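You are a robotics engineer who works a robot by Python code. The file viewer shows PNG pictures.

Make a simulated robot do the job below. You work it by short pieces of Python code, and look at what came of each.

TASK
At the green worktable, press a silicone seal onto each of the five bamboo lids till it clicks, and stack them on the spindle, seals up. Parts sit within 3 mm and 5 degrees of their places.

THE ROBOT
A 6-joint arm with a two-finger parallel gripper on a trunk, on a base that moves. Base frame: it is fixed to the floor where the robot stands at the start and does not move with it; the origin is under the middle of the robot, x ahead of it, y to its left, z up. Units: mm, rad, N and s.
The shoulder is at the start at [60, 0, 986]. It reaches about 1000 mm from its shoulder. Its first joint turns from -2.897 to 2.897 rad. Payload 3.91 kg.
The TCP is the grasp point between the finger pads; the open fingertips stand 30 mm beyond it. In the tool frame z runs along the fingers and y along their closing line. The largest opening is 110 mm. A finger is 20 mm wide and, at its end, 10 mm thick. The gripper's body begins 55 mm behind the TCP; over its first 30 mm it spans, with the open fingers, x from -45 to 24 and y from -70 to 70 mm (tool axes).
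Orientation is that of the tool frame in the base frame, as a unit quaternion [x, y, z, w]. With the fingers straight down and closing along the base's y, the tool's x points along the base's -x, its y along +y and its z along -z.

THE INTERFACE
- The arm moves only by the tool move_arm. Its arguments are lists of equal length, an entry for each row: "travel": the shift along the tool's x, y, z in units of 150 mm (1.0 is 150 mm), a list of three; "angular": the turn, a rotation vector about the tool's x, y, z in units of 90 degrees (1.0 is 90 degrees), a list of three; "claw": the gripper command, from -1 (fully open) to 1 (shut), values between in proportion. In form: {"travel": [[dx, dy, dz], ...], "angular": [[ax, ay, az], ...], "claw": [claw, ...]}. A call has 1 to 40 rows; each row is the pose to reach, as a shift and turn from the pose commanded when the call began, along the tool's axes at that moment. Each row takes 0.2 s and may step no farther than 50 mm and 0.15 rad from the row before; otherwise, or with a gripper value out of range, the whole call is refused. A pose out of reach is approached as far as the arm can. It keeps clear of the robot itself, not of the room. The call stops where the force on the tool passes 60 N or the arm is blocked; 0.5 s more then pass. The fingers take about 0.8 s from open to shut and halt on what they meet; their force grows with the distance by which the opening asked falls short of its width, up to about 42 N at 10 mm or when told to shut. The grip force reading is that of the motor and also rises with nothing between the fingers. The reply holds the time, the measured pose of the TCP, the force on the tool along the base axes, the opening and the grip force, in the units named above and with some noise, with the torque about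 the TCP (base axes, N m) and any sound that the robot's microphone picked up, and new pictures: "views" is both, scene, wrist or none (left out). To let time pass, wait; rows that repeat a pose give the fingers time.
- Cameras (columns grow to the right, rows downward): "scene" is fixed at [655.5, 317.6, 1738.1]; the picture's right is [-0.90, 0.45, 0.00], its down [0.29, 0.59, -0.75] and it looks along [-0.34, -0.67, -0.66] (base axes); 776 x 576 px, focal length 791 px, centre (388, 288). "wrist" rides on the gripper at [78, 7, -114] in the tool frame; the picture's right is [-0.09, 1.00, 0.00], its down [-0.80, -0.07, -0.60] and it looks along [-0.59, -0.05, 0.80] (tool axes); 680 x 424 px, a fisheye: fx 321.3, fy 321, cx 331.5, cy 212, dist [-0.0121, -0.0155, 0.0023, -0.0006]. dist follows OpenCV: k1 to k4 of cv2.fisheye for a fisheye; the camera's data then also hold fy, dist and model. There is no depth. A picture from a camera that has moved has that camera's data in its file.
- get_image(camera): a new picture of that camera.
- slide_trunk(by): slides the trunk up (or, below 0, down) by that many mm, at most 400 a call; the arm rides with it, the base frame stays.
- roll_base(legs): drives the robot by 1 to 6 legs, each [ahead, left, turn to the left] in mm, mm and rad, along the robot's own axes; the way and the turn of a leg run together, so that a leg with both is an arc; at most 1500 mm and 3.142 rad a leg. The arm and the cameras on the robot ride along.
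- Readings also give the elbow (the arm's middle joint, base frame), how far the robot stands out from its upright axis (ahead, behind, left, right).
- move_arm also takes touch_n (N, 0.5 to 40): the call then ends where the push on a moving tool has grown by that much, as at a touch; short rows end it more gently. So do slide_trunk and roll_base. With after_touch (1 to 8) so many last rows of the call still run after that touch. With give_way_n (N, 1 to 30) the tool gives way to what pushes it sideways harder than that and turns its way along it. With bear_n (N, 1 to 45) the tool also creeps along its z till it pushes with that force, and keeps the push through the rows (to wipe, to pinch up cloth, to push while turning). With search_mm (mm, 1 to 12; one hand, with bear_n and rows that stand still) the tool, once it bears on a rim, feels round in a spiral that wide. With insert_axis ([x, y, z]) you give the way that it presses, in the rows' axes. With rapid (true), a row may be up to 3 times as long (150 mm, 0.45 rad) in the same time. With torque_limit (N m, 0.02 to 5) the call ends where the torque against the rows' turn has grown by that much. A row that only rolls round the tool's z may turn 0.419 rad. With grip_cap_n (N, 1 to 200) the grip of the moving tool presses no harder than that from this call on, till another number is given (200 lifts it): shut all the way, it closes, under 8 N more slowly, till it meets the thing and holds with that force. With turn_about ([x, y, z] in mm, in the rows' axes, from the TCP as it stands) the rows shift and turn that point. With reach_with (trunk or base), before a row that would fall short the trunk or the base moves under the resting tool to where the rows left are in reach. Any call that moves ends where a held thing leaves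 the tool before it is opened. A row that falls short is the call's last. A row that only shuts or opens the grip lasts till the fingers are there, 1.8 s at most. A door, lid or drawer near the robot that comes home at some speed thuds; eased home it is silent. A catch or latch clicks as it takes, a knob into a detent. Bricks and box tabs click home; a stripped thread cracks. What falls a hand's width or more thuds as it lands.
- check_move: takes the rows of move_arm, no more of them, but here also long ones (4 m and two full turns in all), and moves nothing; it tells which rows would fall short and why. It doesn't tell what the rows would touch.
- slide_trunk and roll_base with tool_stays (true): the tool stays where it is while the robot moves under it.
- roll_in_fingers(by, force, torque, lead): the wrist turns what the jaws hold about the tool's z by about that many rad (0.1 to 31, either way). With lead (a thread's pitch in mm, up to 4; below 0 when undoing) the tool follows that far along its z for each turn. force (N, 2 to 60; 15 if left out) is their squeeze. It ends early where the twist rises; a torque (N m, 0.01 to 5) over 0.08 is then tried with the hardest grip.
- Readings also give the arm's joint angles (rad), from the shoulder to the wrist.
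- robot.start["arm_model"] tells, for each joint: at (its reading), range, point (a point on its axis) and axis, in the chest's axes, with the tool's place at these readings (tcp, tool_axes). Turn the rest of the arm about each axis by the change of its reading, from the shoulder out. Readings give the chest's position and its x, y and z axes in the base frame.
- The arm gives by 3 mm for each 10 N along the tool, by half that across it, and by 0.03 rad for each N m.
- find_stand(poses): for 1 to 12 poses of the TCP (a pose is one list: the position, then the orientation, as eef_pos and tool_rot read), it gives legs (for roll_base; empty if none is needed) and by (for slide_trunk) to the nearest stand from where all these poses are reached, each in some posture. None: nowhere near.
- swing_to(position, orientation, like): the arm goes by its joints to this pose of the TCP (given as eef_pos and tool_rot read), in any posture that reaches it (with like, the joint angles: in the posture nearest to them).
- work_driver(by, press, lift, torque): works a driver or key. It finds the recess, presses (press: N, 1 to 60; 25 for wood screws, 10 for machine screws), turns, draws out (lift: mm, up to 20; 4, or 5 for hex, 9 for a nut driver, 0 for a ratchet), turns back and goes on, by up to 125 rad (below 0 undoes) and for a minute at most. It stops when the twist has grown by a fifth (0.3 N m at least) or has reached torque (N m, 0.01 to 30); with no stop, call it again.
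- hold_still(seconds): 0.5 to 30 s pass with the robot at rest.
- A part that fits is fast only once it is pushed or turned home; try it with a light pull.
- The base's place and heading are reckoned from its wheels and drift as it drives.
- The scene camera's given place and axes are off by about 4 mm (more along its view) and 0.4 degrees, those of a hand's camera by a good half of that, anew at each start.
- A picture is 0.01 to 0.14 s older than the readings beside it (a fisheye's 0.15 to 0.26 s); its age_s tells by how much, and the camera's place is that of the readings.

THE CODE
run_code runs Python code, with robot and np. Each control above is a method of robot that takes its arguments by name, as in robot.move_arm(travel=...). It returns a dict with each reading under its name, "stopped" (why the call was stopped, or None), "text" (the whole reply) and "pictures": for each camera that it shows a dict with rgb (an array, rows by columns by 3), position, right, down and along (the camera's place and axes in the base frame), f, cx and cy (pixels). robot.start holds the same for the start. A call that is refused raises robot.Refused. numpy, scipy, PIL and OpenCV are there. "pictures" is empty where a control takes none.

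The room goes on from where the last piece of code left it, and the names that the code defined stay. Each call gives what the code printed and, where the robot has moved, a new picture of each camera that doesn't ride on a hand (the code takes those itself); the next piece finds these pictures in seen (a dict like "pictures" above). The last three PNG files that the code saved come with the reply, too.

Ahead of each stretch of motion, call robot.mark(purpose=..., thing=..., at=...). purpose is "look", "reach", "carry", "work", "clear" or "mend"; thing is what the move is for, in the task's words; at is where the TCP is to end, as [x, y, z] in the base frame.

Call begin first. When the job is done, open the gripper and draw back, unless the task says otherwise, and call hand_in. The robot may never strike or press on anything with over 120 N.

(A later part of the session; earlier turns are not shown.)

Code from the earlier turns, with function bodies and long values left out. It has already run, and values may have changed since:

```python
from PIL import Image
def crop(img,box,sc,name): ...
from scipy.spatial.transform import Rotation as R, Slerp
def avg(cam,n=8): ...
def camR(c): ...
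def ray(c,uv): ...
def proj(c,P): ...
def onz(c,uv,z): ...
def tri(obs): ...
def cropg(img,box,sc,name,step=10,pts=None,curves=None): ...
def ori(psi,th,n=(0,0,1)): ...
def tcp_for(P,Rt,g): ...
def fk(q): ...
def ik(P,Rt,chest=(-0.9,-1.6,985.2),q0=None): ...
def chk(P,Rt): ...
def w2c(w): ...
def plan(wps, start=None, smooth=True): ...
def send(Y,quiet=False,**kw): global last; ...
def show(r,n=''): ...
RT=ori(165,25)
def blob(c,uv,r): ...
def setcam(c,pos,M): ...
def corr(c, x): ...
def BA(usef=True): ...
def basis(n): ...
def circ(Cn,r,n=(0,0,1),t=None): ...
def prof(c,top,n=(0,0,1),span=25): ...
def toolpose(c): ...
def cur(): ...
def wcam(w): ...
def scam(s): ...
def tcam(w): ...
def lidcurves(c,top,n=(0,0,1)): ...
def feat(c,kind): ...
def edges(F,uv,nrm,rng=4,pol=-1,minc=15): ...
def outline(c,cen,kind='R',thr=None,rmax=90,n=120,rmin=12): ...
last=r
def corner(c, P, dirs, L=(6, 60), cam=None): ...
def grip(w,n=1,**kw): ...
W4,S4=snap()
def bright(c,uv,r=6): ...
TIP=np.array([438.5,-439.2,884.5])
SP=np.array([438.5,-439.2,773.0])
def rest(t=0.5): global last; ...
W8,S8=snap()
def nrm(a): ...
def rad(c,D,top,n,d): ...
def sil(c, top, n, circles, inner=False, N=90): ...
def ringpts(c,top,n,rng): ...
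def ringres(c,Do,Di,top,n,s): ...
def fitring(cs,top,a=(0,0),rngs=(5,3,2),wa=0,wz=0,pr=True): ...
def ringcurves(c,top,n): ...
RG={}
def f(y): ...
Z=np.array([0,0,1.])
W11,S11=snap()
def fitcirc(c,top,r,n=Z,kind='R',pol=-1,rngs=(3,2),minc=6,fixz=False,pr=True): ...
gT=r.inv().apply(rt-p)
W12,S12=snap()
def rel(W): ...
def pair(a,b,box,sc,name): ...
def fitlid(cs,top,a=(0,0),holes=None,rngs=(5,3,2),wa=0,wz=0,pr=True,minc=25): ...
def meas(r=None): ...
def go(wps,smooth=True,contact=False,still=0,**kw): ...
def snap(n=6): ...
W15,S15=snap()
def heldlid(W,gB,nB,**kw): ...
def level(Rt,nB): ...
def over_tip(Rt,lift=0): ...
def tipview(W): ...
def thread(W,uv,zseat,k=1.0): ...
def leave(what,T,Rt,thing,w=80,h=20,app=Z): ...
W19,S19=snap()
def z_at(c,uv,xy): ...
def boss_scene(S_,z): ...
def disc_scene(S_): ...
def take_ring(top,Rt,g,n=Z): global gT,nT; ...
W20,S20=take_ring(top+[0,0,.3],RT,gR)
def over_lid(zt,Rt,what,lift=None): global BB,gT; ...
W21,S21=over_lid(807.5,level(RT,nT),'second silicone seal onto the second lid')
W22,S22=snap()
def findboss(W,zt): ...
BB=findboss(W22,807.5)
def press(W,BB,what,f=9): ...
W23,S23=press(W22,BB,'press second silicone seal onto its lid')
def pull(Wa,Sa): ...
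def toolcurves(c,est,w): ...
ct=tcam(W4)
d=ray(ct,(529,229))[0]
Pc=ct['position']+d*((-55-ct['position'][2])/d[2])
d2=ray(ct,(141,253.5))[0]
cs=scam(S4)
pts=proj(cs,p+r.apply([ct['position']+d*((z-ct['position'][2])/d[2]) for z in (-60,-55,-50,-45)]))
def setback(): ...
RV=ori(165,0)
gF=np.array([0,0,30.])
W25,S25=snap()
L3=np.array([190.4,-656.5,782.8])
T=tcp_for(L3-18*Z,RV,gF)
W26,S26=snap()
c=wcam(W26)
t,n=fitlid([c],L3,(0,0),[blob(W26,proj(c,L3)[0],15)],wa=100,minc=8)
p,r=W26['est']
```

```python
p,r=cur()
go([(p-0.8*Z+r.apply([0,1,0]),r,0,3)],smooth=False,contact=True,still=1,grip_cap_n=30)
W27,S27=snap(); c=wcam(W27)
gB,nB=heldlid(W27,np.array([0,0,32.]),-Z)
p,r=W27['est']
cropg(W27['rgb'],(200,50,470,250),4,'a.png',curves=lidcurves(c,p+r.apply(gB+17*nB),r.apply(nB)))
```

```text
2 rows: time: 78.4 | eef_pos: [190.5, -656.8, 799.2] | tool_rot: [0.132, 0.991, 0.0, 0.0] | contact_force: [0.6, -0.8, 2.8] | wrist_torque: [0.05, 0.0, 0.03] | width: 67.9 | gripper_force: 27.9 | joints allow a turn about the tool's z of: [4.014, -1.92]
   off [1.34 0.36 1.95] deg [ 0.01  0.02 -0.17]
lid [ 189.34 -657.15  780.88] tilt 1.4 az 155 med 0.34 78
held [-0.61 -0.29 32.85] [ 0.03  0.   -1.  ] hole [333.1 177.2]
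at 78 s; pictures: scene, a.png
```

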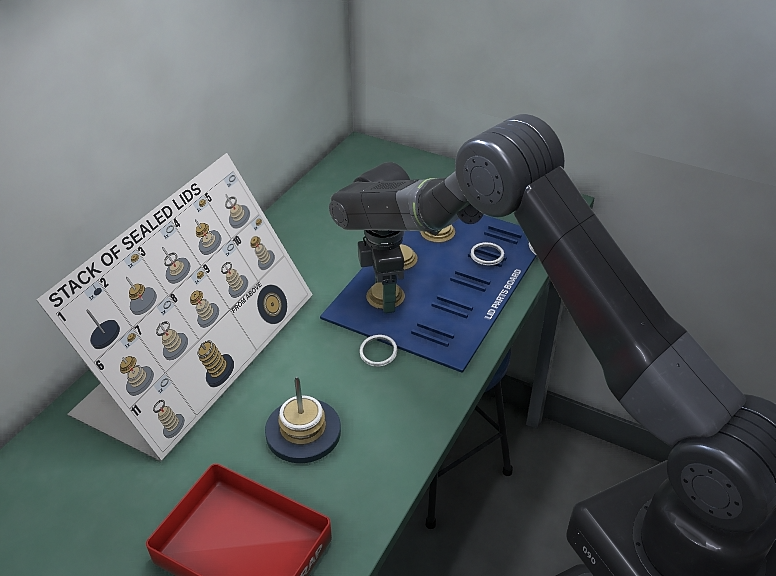

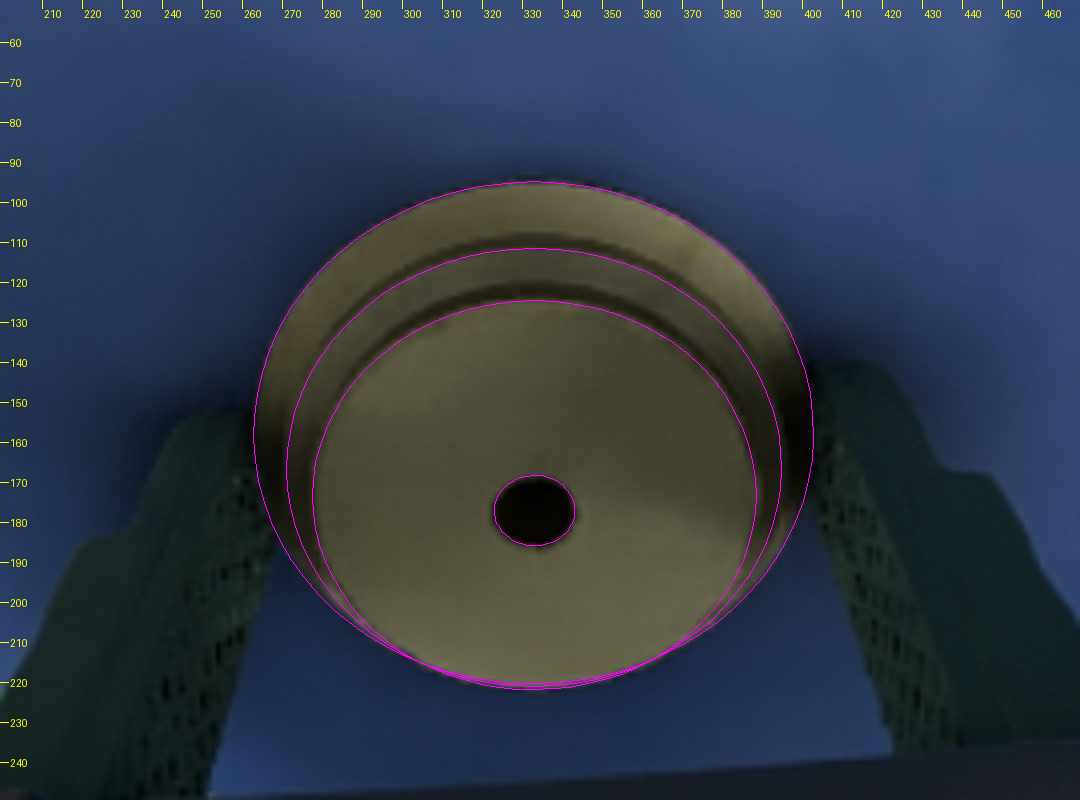

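```python
gB,_=heldlid(W27,np.array([0,0,32.]),W27['est'][1].inv().apply(Z),wa=100); nB=W27['est'][1].inv().apply(Z)
def over_tip(Rt,lift=0):
    p,r=cur(); T=tcp_for(TIP+8*Z,Rt,gB); Th=T+16*Z
    rm=Slerp([0,1],R.concatenate([r,Rt]))(.7)
    w=([(p+lift,r,None,18)] if np.any(lift) else [])+[(p+(Th-p)*[.6,.6,1],rm,None,42),(Th,Rt,None,34),(T,Rt,None,10)]
    go(w); rest()
robot.mark(purpose='carry',thing='third bamboo lid onto the spindle',at=tcp_for(SP+36*Z,RV,gB).tolist())
over_tip(RV,28*Z)
W28,S28=snap(); heldlid(W28,gB,nB); gB,_=heldlid(W28,gB,nB,wa=100)
def disc(W,z=772,rr=57.6,fixz=True): return fitcirc(wcam(W),[TIP[0],TIP[1],z],rr,kind='GB',pol=1,rngs=(5,3),minc=4,fixz=fixz)
for W in (W8,W11,W12,W22,W23):
    findboss(W,790); disc(W,fixz=False)
D=disc(W28); c=wcam(W28); p,r=W28['est']; print('lid bottom',p+r.apply(gB))
cropg(W28['rgb'],(200,0,470,250),4,'a.png',curves=[proj(c,circ(D,57.6)),proj(c,circ(D+35.5*Z,31.6)),proj(c,circ(D+35.5*Z,25.7))])
cropg(S28['rgb'],(250,320,350,470),6,'b.png')
```

```text
lid [ 189.41 -657.17  781.4 ] tilt 0.0 az 166 med 0.27 79
held [-0.26 -0.22 32.33] [ 0.  0. -1.] hole [333.1 177.2]
15 rows: time: 81.9 | eef_pos: [438.6, -437.1, 923.1] | tool_rot: [0.131, 0.991, 0.0, 0.0] | contact_force: [0.6, -0.5, 0.2] | wrist_torque: [0.0, 0.02, -0.01] | width: 67.9 | gripper_force: 27.9 | joints allow a turn about the tool's z of: [3.491, -2.443]
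   off [ 1.16  1.28 -1.11] deg [ 0.06 -0.03 -0.04]
 rows: time: 82.4 | eef_pos: [438.6, -437.5, 922.9] | tool_rot: [0.131, 0.991, 0.0, 0.0] | contact_force: [0.9, 0.1, 0.0] | mean force: [-0.15, 0.09, -0.35] | wrist_torque: [0.0, 0.01, -0.04] | width: 67.9 | gripper_force: 27.7
lid [ 439.65 -438.28  908.15] tilt 1.3 az -56 med 0.28 44
held [-0.19 -0.04 32.78] [-0.02 -0.01 -1.  ] hole [333.06 177.96]
lid [ 439.49 -438.18  908.39] tilt 0.1 az -131 med 0.38 44
held [-0.32 -0.22 32.55] [ 0. -0. -1.] hole [333.06 177.96]
tip [ 439.16 -438.98  884.5 ]
circle [ 439.13 -438.9   787.7 ] n 103 med 0.07
circle [ 438.94 -438.81  772.18] n 58 med 0.11
tip [ 438.52 -439.97  884.5 ]
circle [ 438.34 -439.99  788.59] n 100 med 0.16
circle [ 438.17 -439.85  772.86] n 70 med 0.13
tip [ 438.68 -439.13  884.5 ]
circle [ 438.96 -439.82  789.03] n 119 med 0.10
circle [ 438.56 -439.05  772.26] n 65 med 0.13
tip [ 437.7  -438.58  884.5 ]
circle [ 442.19 -438.9   828.46] n 27 med 0.18
circle [ 437.6  -438.43  772.52] n 75 med 0.12
tip [ 438.49 -439.24  884.5 ]
circle [ 438.2  -439.52  804.08] n 30 med 0.08
circle [ 438.37 -439.12  772.52] n 71 med 0.09
circle [ 439.18 -438.52  772.  ] n 74 med 0.20
lid bottom [ 439.5  -438.17  891.39]
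at 82 s; pictures: scene, a.png, b.png
```

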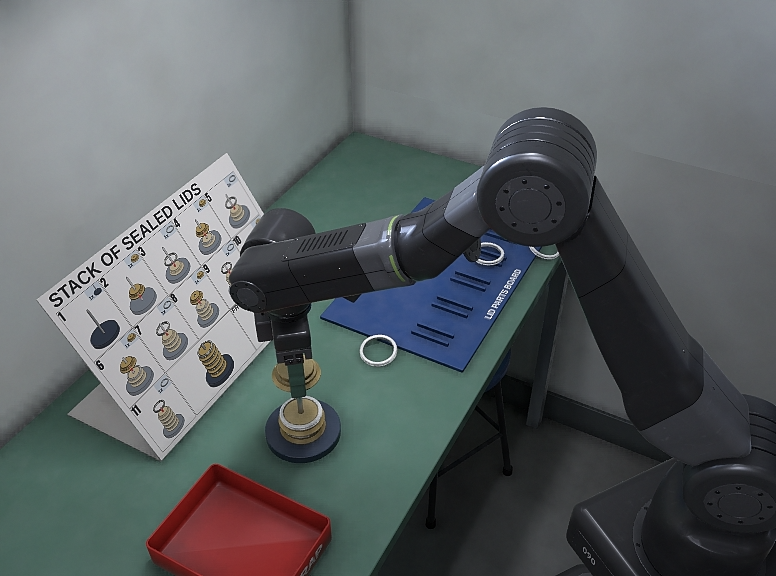

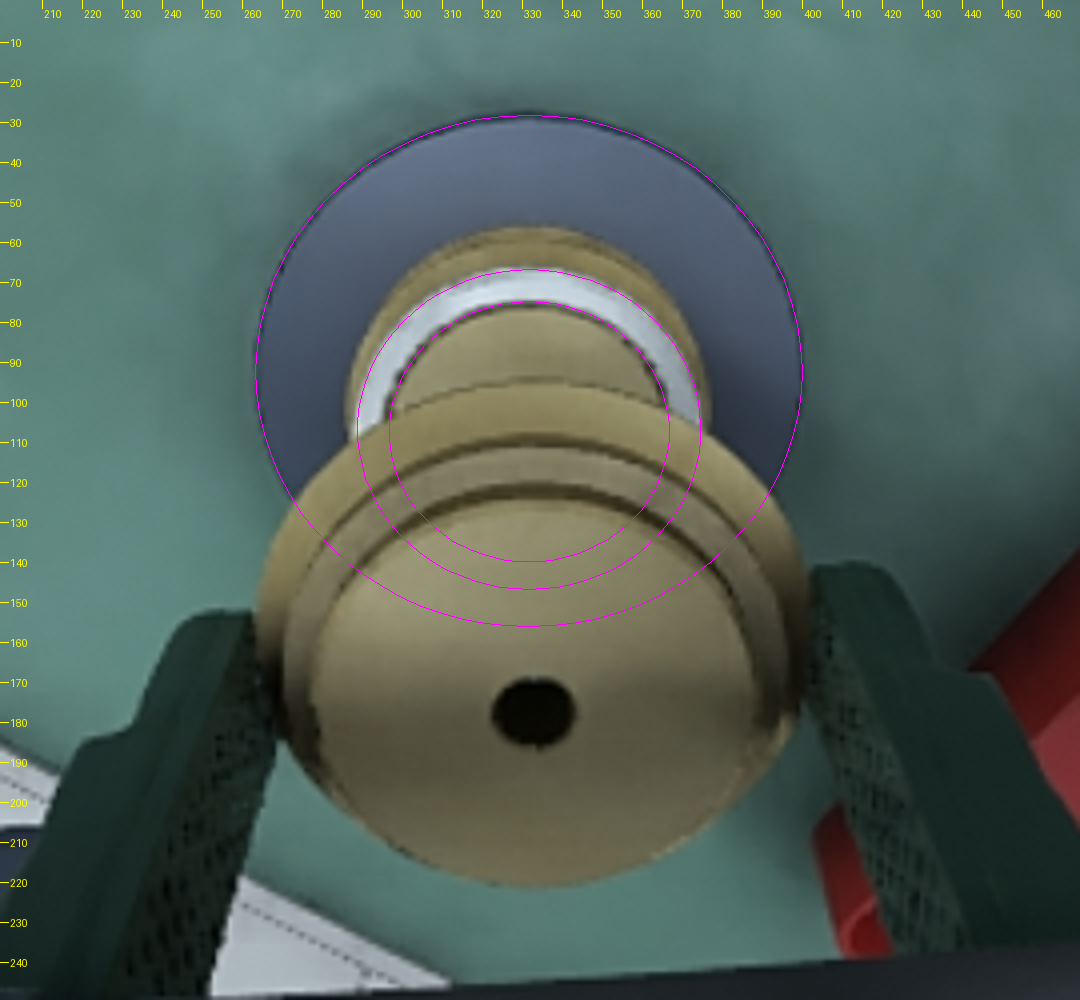

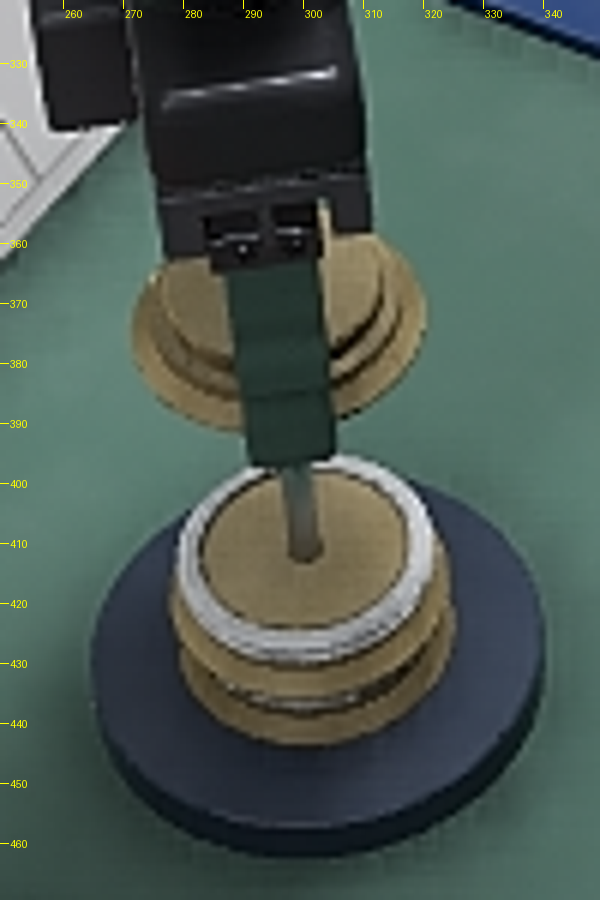

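```python
def thread2(W,d,zseat):
    p,r=W['est']; B=p+r.apply(gB); d=np.array([d[0],d[1],0.])
    p,r=cur(); dz=zseat-B[2]
    rr=go([(p+d-3*Z,r,None,3.3),(p+d+(dz+5)*Z,r,None,5),(p+d+(dz-4)*Z,r,None,2.2)],touch_n=5,smooth=False,contact=True)
    p,r=meas(); print('lid bottom',p+r.apply(gB)); return rr
thread2(W28,(0,-.4),808.5)
W29,S29=snap()
cropg(W29['rgb'],(200,30,470,260),4,'a.png')
pair(S25,S29,(265,370,340,465),7,'b.png')
```

```text
20 rows: time: 87.0 | eef_pos: [439.2, -439.5, 842.7] | tool_rot: [0.131, 0.991, 0.0, 0.0] | contact_force: [0.0, 0.3, 1.2] | wrist_torque: [-0.05, 0.06, -0.02] | width: 67.9 | gripper_force: 28.2 | joints allow a turn about the tool's z of: [3.491, -2.443] | stopped in row 20: the force on the tool changed by as much as was asked; the commanded pose now lies on the row's line, as far along as the tool got
   off [-0.42 -1.32  5.61] deg [ 0.01 -0.05 -0.11]
lid bottom [ 439.1  -439.91  810.11]
at 87 s; pictures: scene, a.png, b.png
```

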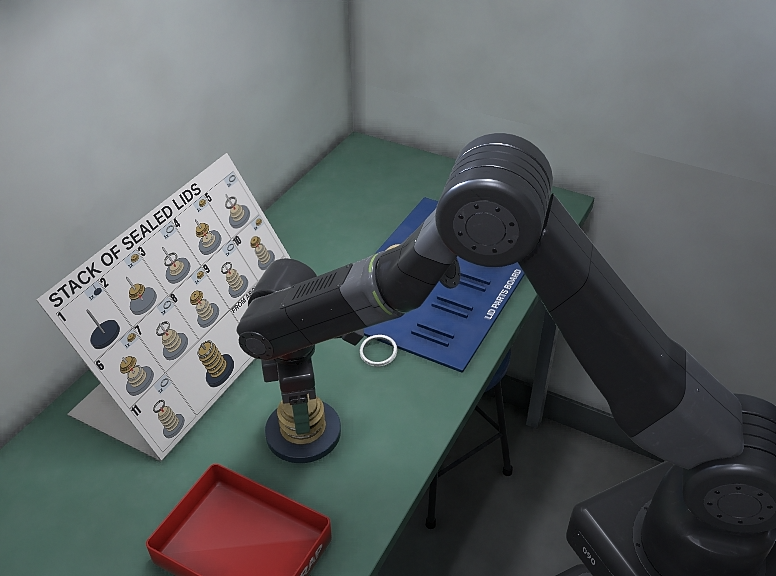

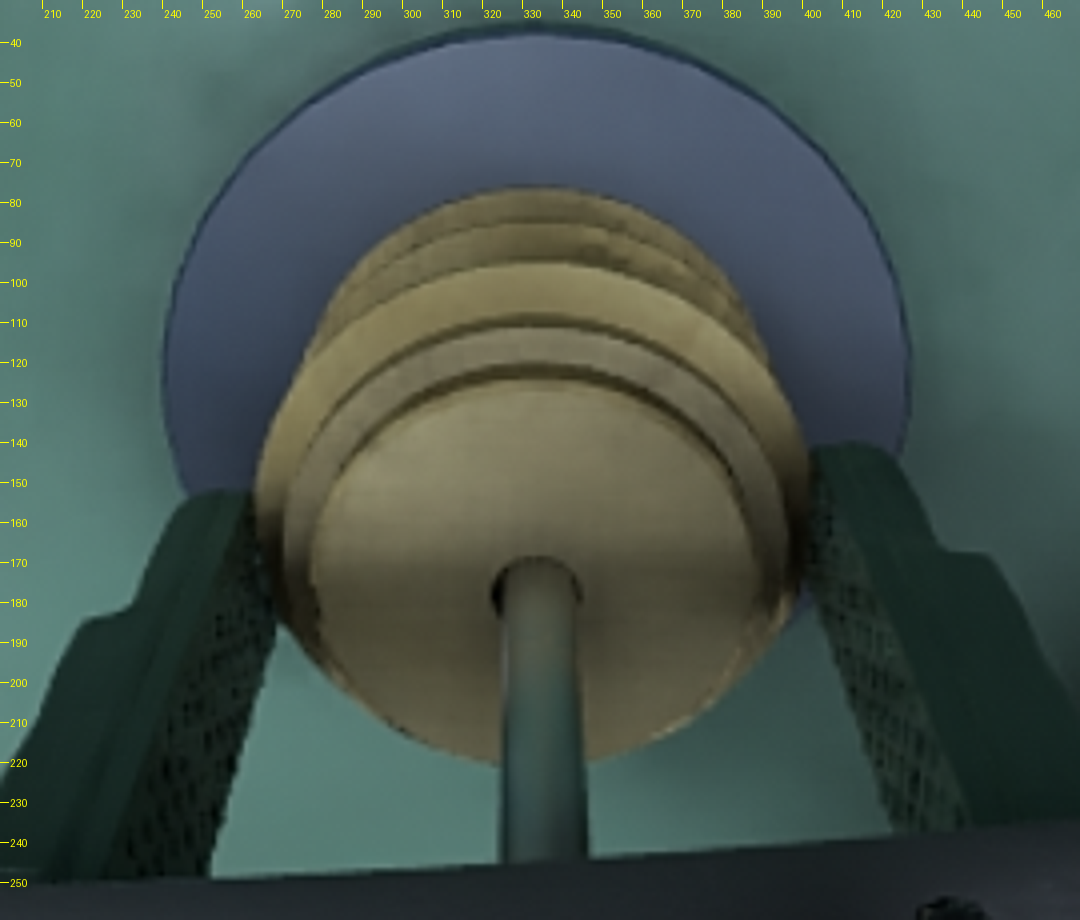

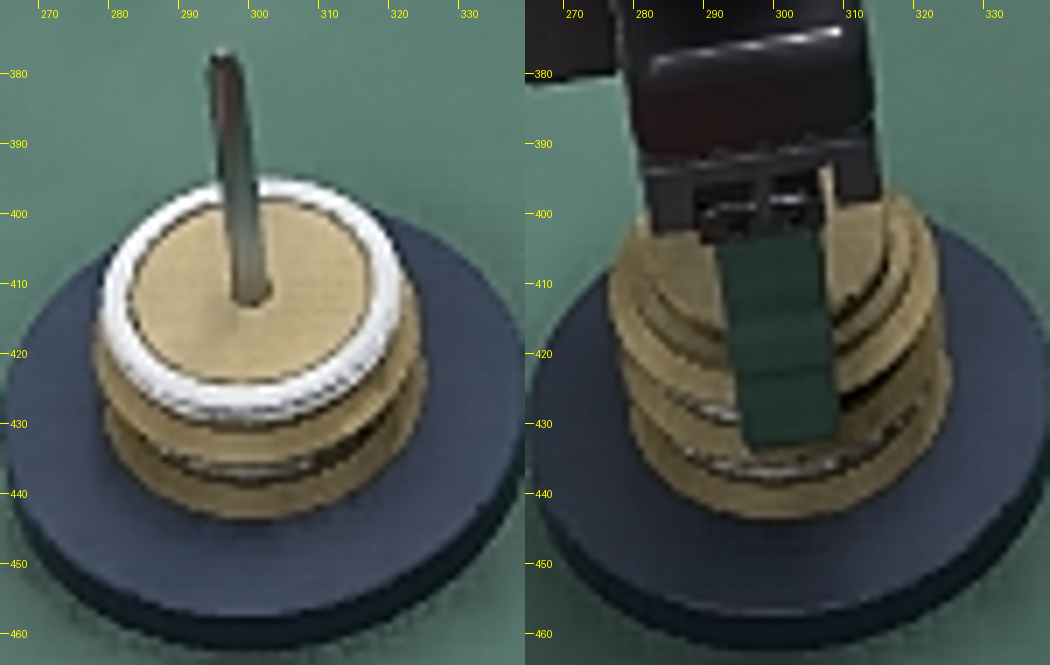

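```python
R2p,_=fitring([wcam(W19),wcam(W20)],RG['r2'][0],wa=100); R2p[2]=780
gR=np.array([-3.35,0,29.2])
T=tcp_for(R2p-3.3*Z,RT,gR); print(ik(T+60*Z,RT))
leave('third bamboo lid',T,RT,'third silicone seal')
W30,S30=snap(); c=wcam(W30)
top,n=fitring([c],R2p,wa=100)
cropg(W30['rgb'],(100,0,480,250),3,'a.png',curves=ringcurves(c,top,n))
pair(S25,S30,(265,370,340,465),7,'b.png'); print(boss_scene(S30,825.5),disc_scene(S30))
```

```text
ring [ -34.82 -666.43  779.46] tilt 0.0 az -70 med 0.40 359
(array([ 1.49,  1.13,  0.85, -0.42,  1.34, -1.09]), np.float64(8.504314801370435e-13))
1 rows: time: 87.6 | eef_pos: [439.0, -437.4, 842.2] | tool_rot: [0.132, 0.991, 0.001, 0.0] | contact_force: [0.0, 0.6, 0.4] | mean force: [-0.15, 0.03, 0.06] | wrist_torque: [-0.03, 0.01, 0.03] | width: 83.9 | gripper_force: 0.1 | joints allow a turn about the tool's z of: [3.491, -2.443]
21 rows: time: 92.5 | eef_pos: [-25.0, -666.7, 823.8] | tool_rot: [0.129, 0.968, 0.03, -0.215] | contact_force: [0.3, -0.6, -0.2] | mean force: [-0.02, -0.22, -0.09] | wrist_torque: [0.02, 0.03, 0.02] | width: 81.0 | gripper_force: 0.0 | joints allow a turn about the tool's z of: [4.014, -1.92]
   off [ 0.86  1.27 -0.32] deg [ 0.09 -0.01 -0.17]
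ring [ -34.33 -667.46  780.12] tilt 0.0 az -140 med 0.15 155
[ 438.64 -439.24  824.92] [ 438.23 -439.12  771.03]
at 93 s; pictures: scene, a.png, b.png
```

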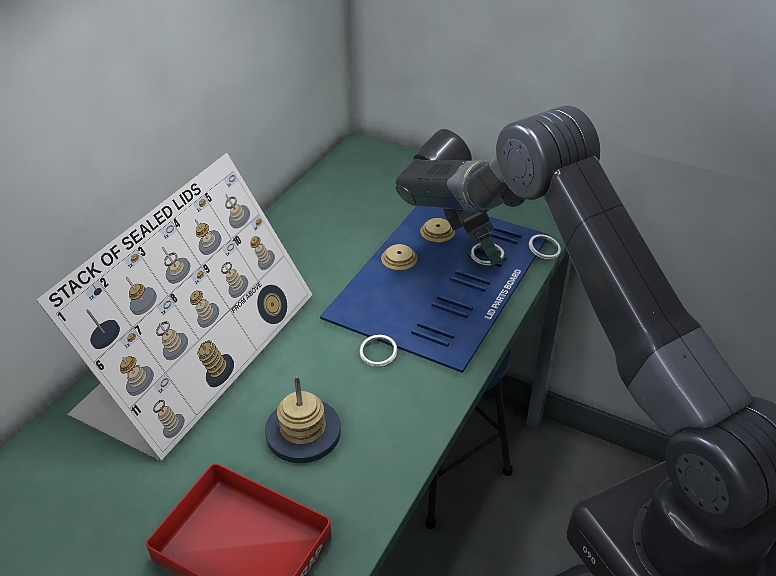

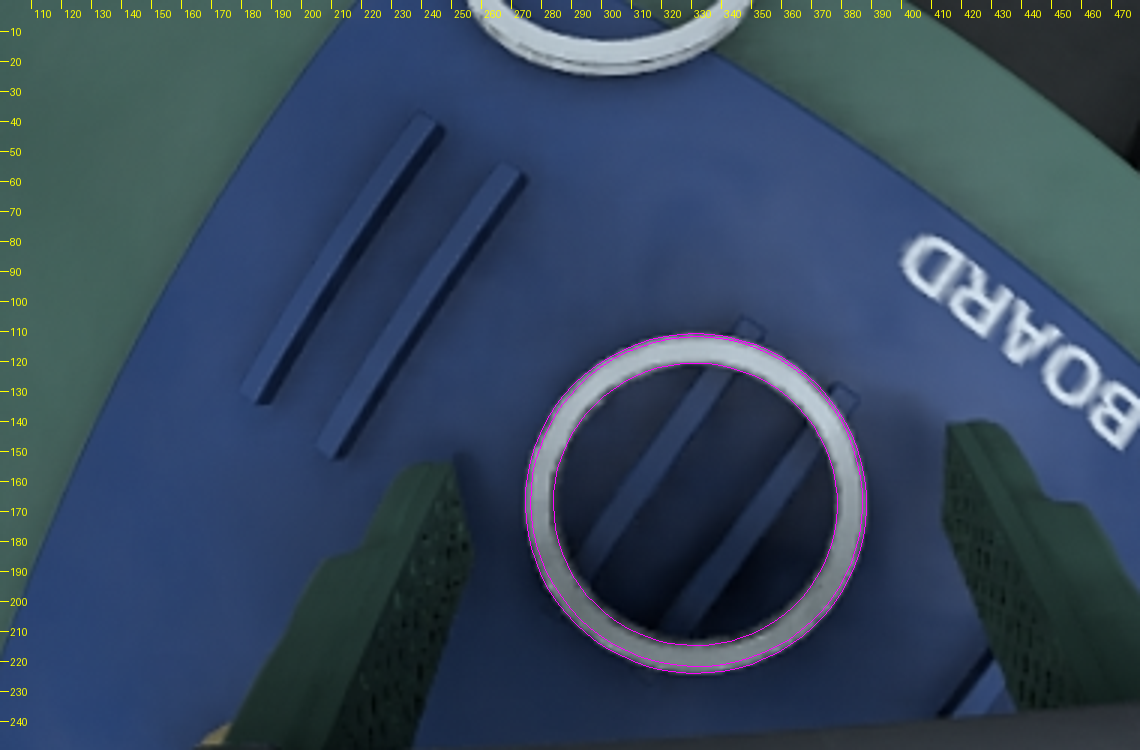

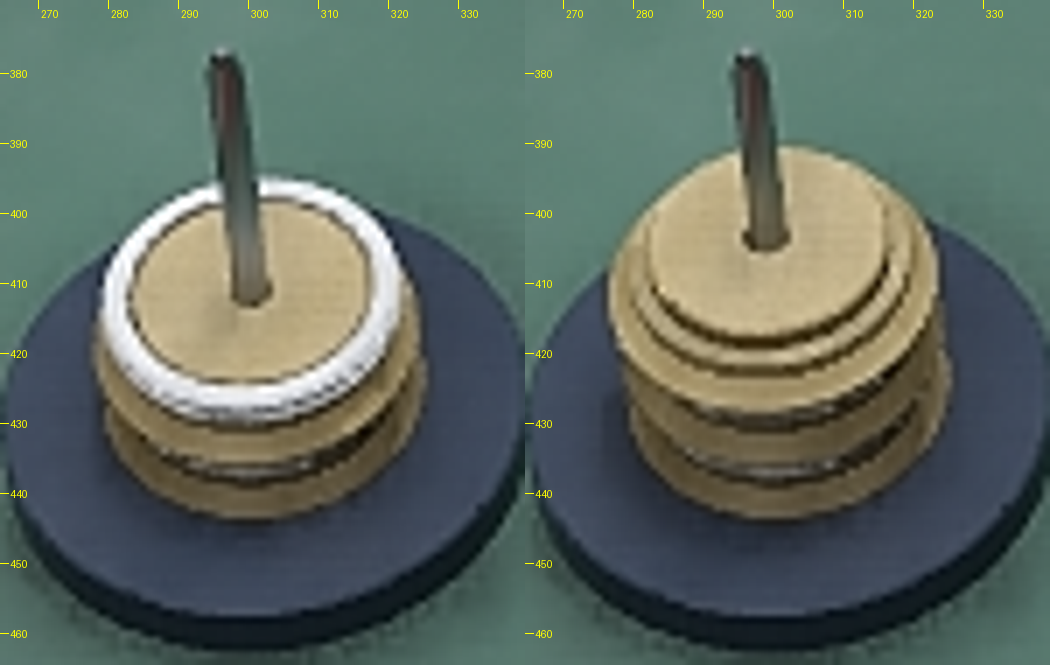

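```python
def over_lid(zt,Rt,what,lift=None):
    global gT,BB
    p,r=cur(); LT=np.array([TIP[0],TIP[1],zt])
    robot.mark(purpose='carry',thing=what,at=tcp_for(LT+7*Z,Rt,gT).tolist())
    Th=tcp_for(TIP+32*Z,Rt,gT); T=tcp_for(LT+17*Z,Rt,gT); rm=Slerp([0,1],R.concatenate([r,Rt]))(.7)
    go([(p+(30*Z if lift is None else lift),r,None,20),(p+(Th-p)*[.6,.6,1],rm,None,45),(Th,Rt,None,36),(T,Rt,None,18)]); rest()
    W,S=snap(); c=wcam(W); p,r=W['est']
    D=disc(W,772.4); BB=fitcirc(c,[D[0],D[1],zt-1.3],25.4,rngs=(2.5,1.75)); n=r.apply(nT); rt,rn=fitring([c],p+r.apply(gT),n[:2]/n[2],wa=100,rngs=(2,2)); print('expected ring',p+r.apply(gT))
    gT=r.inv().apply(rt-p)
    i1=cropg(W['rgb'],(250,70,420,250),4,None); i2=cropg(W['rgb'],(250,70,420,250),4,None,curves=ringcurves(c,rt,rn)[:2]+[proj(c,circ(BB,25.4)),proj(c,circ(BB,4.7))])
    o=Image.new('RGB',(i1.width*2,i1.height)); o.paste(i1,(0,0)); o.paste(i2,(i1.width,0)); o.save('c.png')
    cropg(S['rgb'],(250,330,350,470),6,'b.png'); return W,S
W31,S31=take_ring(top,RT,gR)
if 61<last['width']<64 and np.linalg.norm(gT-3.3*nT-gR)<3:
    W32,S32=over_lid(825.5,RT,'third silicone seal onto the third lid')
```

```text
4 rows: time: 93.6 | eef_pos: [-24.5, -667.6, 804.6] | tool_rot: [0.128, 0.968, 0.03, -0.214] | contact_force: [-0.3, 0.2, 0.6] | wrist_torque: [0.0, -0.01, -0.01] | width: 71.9 | gripper_force: 0.1 | joints allow a turn about the tool's z of: [4.014, -1.92]
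   off [ 1.17  1.33 -0.41] deg [ 0.19 -0.07 -0.07]
1 rows: time: 94.8 | eef_pos: [-24.2, -667.6, 804.6] | tool_rot: [0.127, 0.968, 0.027, -0.215] | contact_force: [0.2, 0.2, 0.7] | mean force: [0.3, 0.03, -0.05] | wrist_torque: [-0.02, 0.04, 0.03] | width: 62.1 | gripper_force: 42.7 | joints allow a turn about the tool's z of: [4.014, -1.92]
ring [ -35.19 -666.37  781.37] tilt 0.0 az -143 med 0.28 142
ring [ -35.77 -666.83  781.81] tilt 7.5 az -137 med 0.21 147
mid in tool [-1.37  0.1  28.52] [ 0.42 -0.   -0.91]
21 rows: time: 100.0 | eef_pos: [449.2, -442.4, 865.7] | tool_rot: [0.127, 0.968, 0.027, -0.215] | contact_force: [1.0, 0.5, -0.4] | wrist_torque: [0.0, -0.02, -0.02] | width: 62.1 | gripper_force: 42.3 | joints allow a turn about the tool's z of: [3.316, -2.618]
   off [ 0.08 -0.44 -0.  ] deg [-0.06  0.13 -0.  ]
 rows: time: 100.5 | eef_pos: [449.2, -442.4, 865.7] | tool_rot: [0.127, 0.968, 0.027, -0.215] | contact_force: [-0.2, -0.4, 0.5] | mean force: [-0.02, -0.11, -0.33] | wrist_torque: [0.0, -0.02, 0.02] | width: 62.1 | gripper_force: 42.6
circle [ 438.31 -438.72  772.4 ] n 82 med 0.15
circle [ 438.81 -438.82  825.85] n 114 med 0.17
ring [ 438.58 -439.58  842.42] tilt 0.1 az -32 med 0.28 144
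expected ring [ 438.51 -439.58  842.52]
at 101 s; pictures: scene, a.png, c.png, b.png
```

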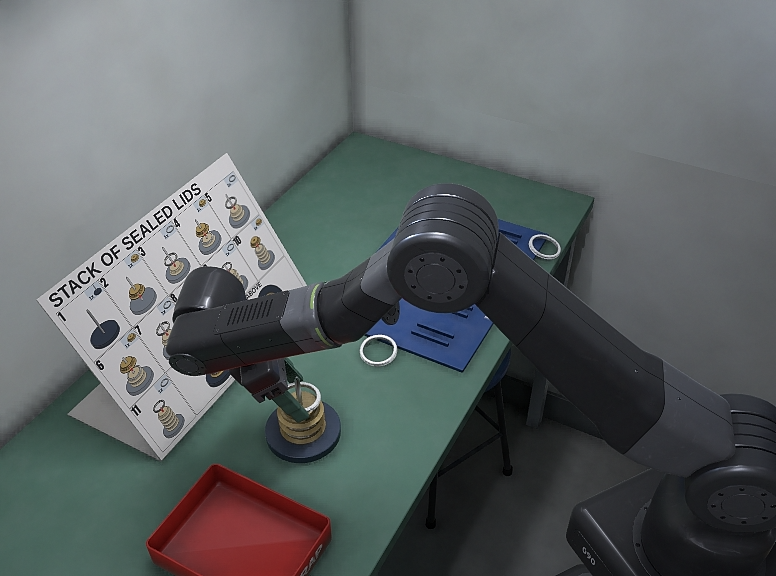

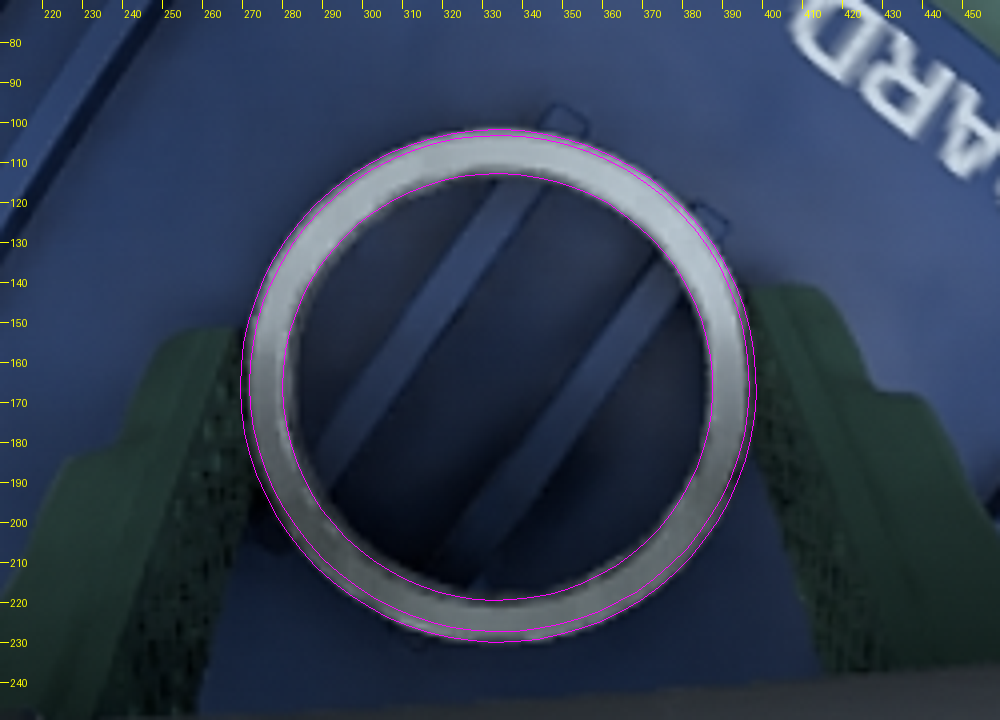

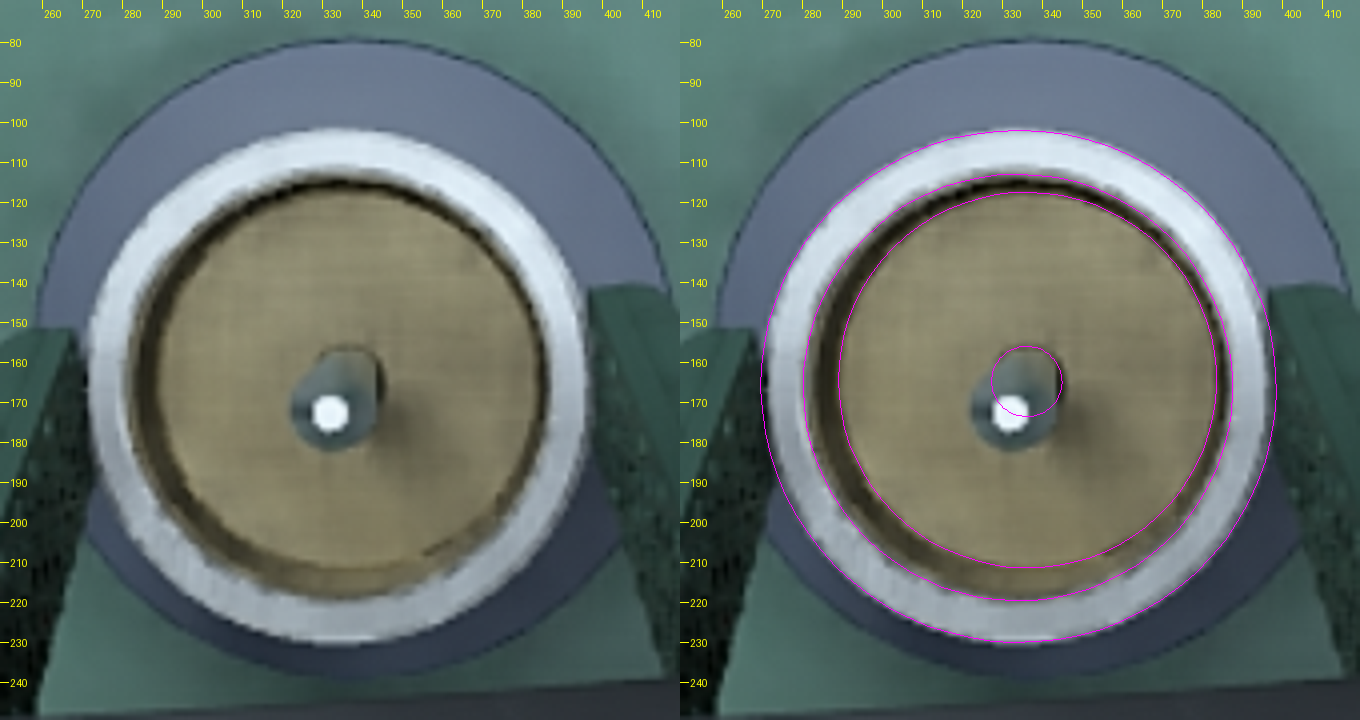

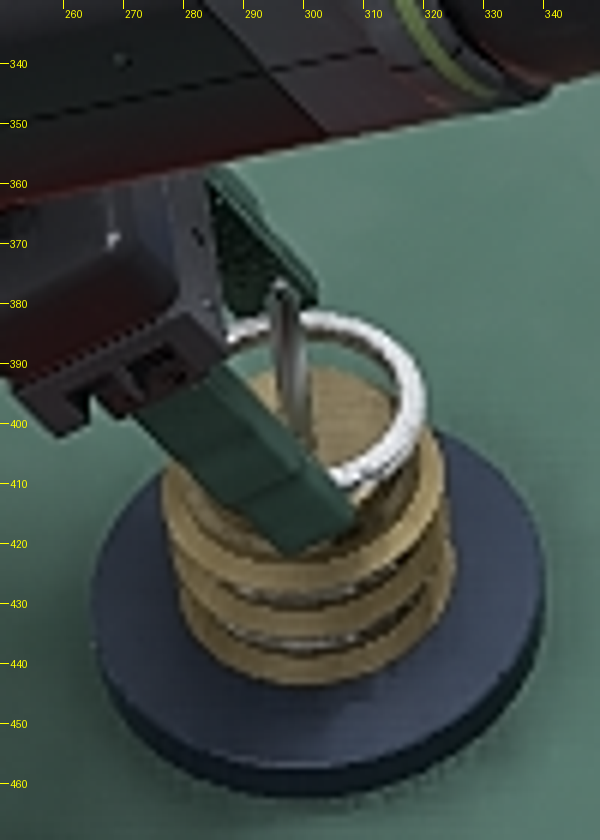

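```python
p,r=W32['est']; _,nn=fitring([wcam(W32),scam(S32),scam(S32)],p+r.apply(gT),rngs=(2,2))
fitring([wcam(W21),scam(S22),scam(S22)],np.array([438.5,-440.1,821.5]),rngs=(2,2))
if nn[2]>np.cos(np.radians(3)):
    W33,S33=press(W32,BB,'press third silicone seal onto its lid')
    pair(W32,W33,(250,80,420,250),4,'a.png')
    if 'snap' in last['text']: W34,S34=pull(W33,S33)
```

```text
ring [ 437.94 -439.82  842.09] tilt 5.9 az -156 med 0.24 335
ring [ 438.23 -440.15  820.84] tilt 3.8 az -172 med 0.27 334
at 101 s; pictures: none, as the robot has not moved
```

```python
ims=[]
for S_,t_ in ((S22,np.array([438.5,-440.1,821.0])),(S32,np.array([438.6,-439.6,841.9]))):
    c_=scam(S_); u,v=proj(c_,t_)[0].round().astype(int)
    ims.append(cropg(S_['rgb'],(u-25,v-25,u+30,v+28),12,None,curves=ringcurves(c_,t_,Z)))
o=Image.new('RGB',(ims[0].width*2,ims[0].height)); o.paste(ims[0],(0,0)); o.paste(ims[1],(ims[0].width,0)); o.save('a.png')
pair(S30,S31,(462,228,515,278),12,'b.png')
pair(W22,W32,(260,95,405,240),4,'c.png')
```

```text
at 101 s; pictures: a.png, b.png, c.png
```

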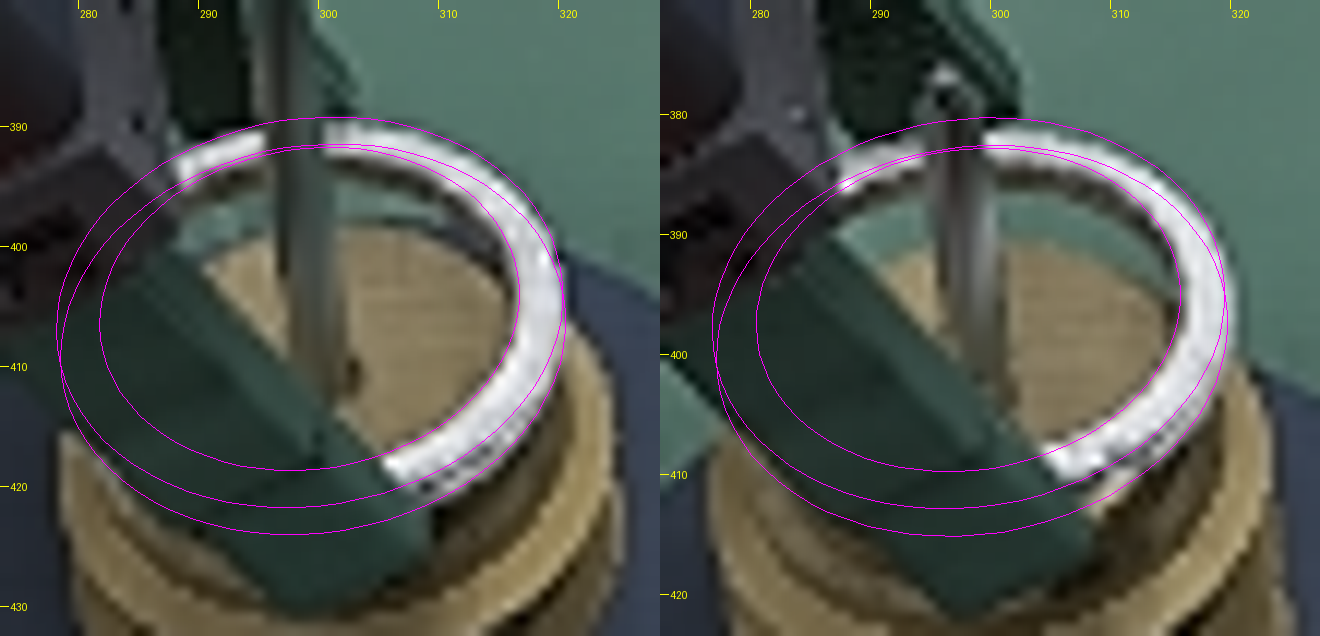

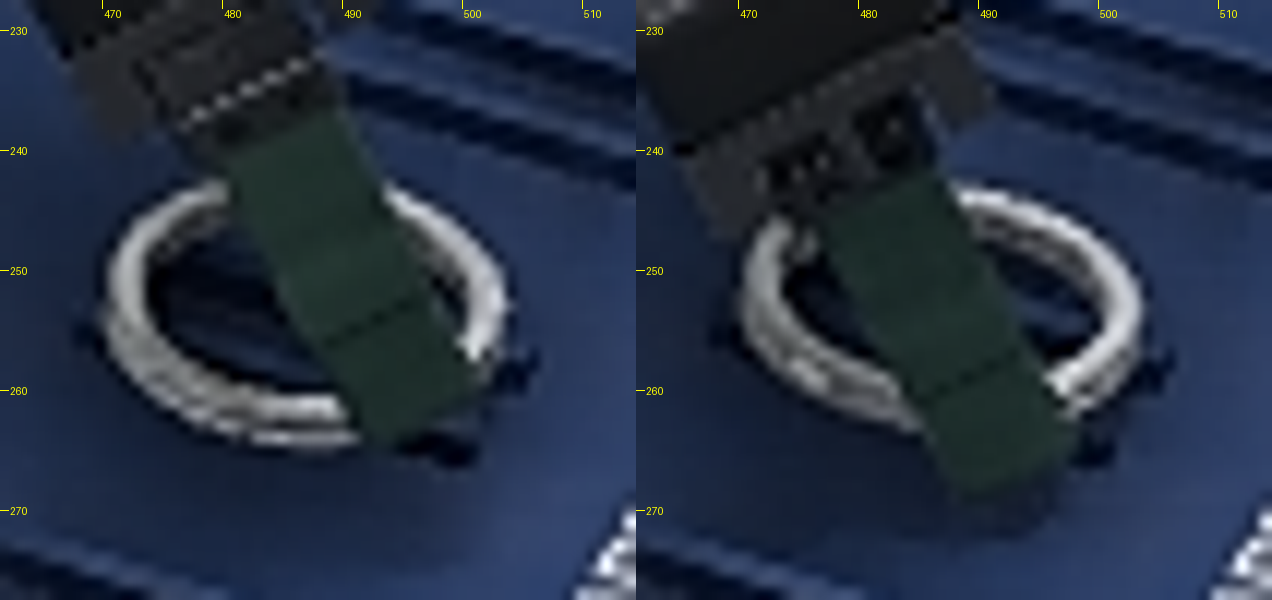

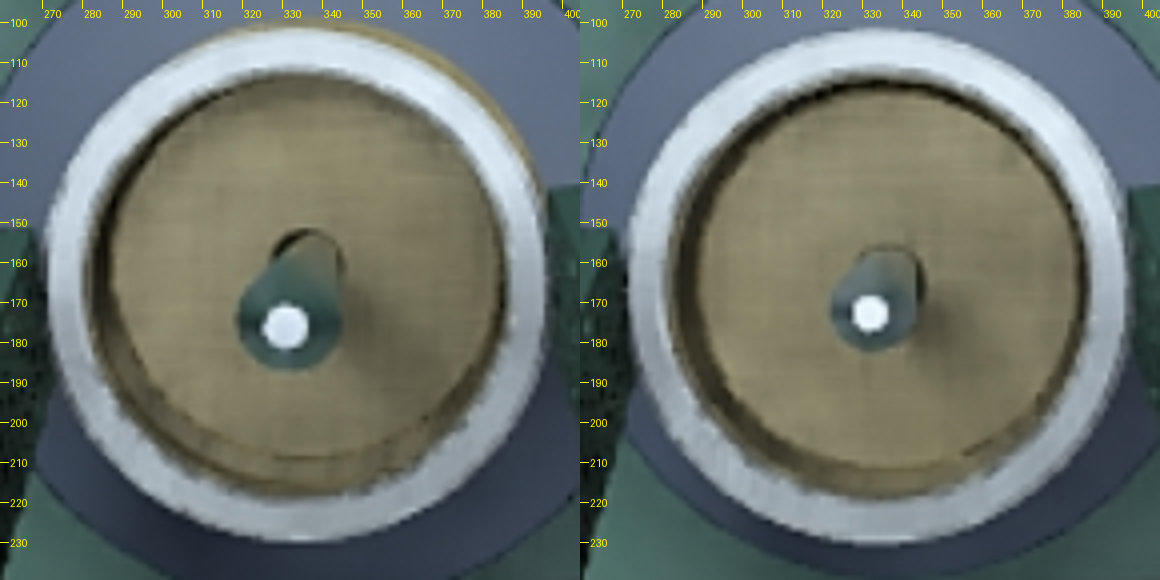

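```python
W33,S33=press(W32,BB-Z,'press third silicone seal onto its lid',f=12)
pair(W32,W33,(250,80,420,250),4,'a.png')
if 'snap' in last['text']: W34,S34=pull(W33,S33)
```

```text
9 rows: time: 102.9 | eef_pos: [448.4, -441.2, 851.8] | tool_rot: [0.128, 0.967, 0.024, -0.218] | contact_force: [0.3, 0.6, 2.8] | wrist_torque: [-0.11, 0.08, 0.01] | width: 62.1 | gripper_force: 42.1 | joints allow a turn about the tool's z of: [3.316, -2.618] | heard: snap, pop | stopped in row 9: the force on the tool changed by as much as was asked; the commanded pose now lies on the row's line, as far along as the tool got
   off [-0.39 -0.4   8.6 ] deg [-0.39  0.49  0.02]
boss [ 438.14 -439.64  826.83] ring [ 438.03 -439.31  829.8 ] ring-boss [-0.11  0.33  2.97]
3 rows: time: 103.9 | eef_pos: [449.6, -442.3, 855.7] | tool_rot: [0.128, 0.968, 0.026, -0.215] | contact_force: [-1.1, -1.6, -1.2] | wrist_torque: [-0.07, 0.04, 0.01] | width: 62.1 | gripper_force: 42.3 | joints allow a turn about the tool's z of: [3.316, -2.618] | heard: snap
   off [ 0.53  0.63 -1.93] deg [-0.23  0.03  0.01]
boss [ 438.14 -439.64  826.83] ring [ 438.03 -439.31  829.8 ] ring-boss [-0.11  0.33  2.97]
boss [ 438.36 -439.59  831.81] ring [ 438.25 -439.2   834.88] ring-boss [-0.12  0.39  3.07]
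at 104 s; pictures: scene, a.png, c.png
```

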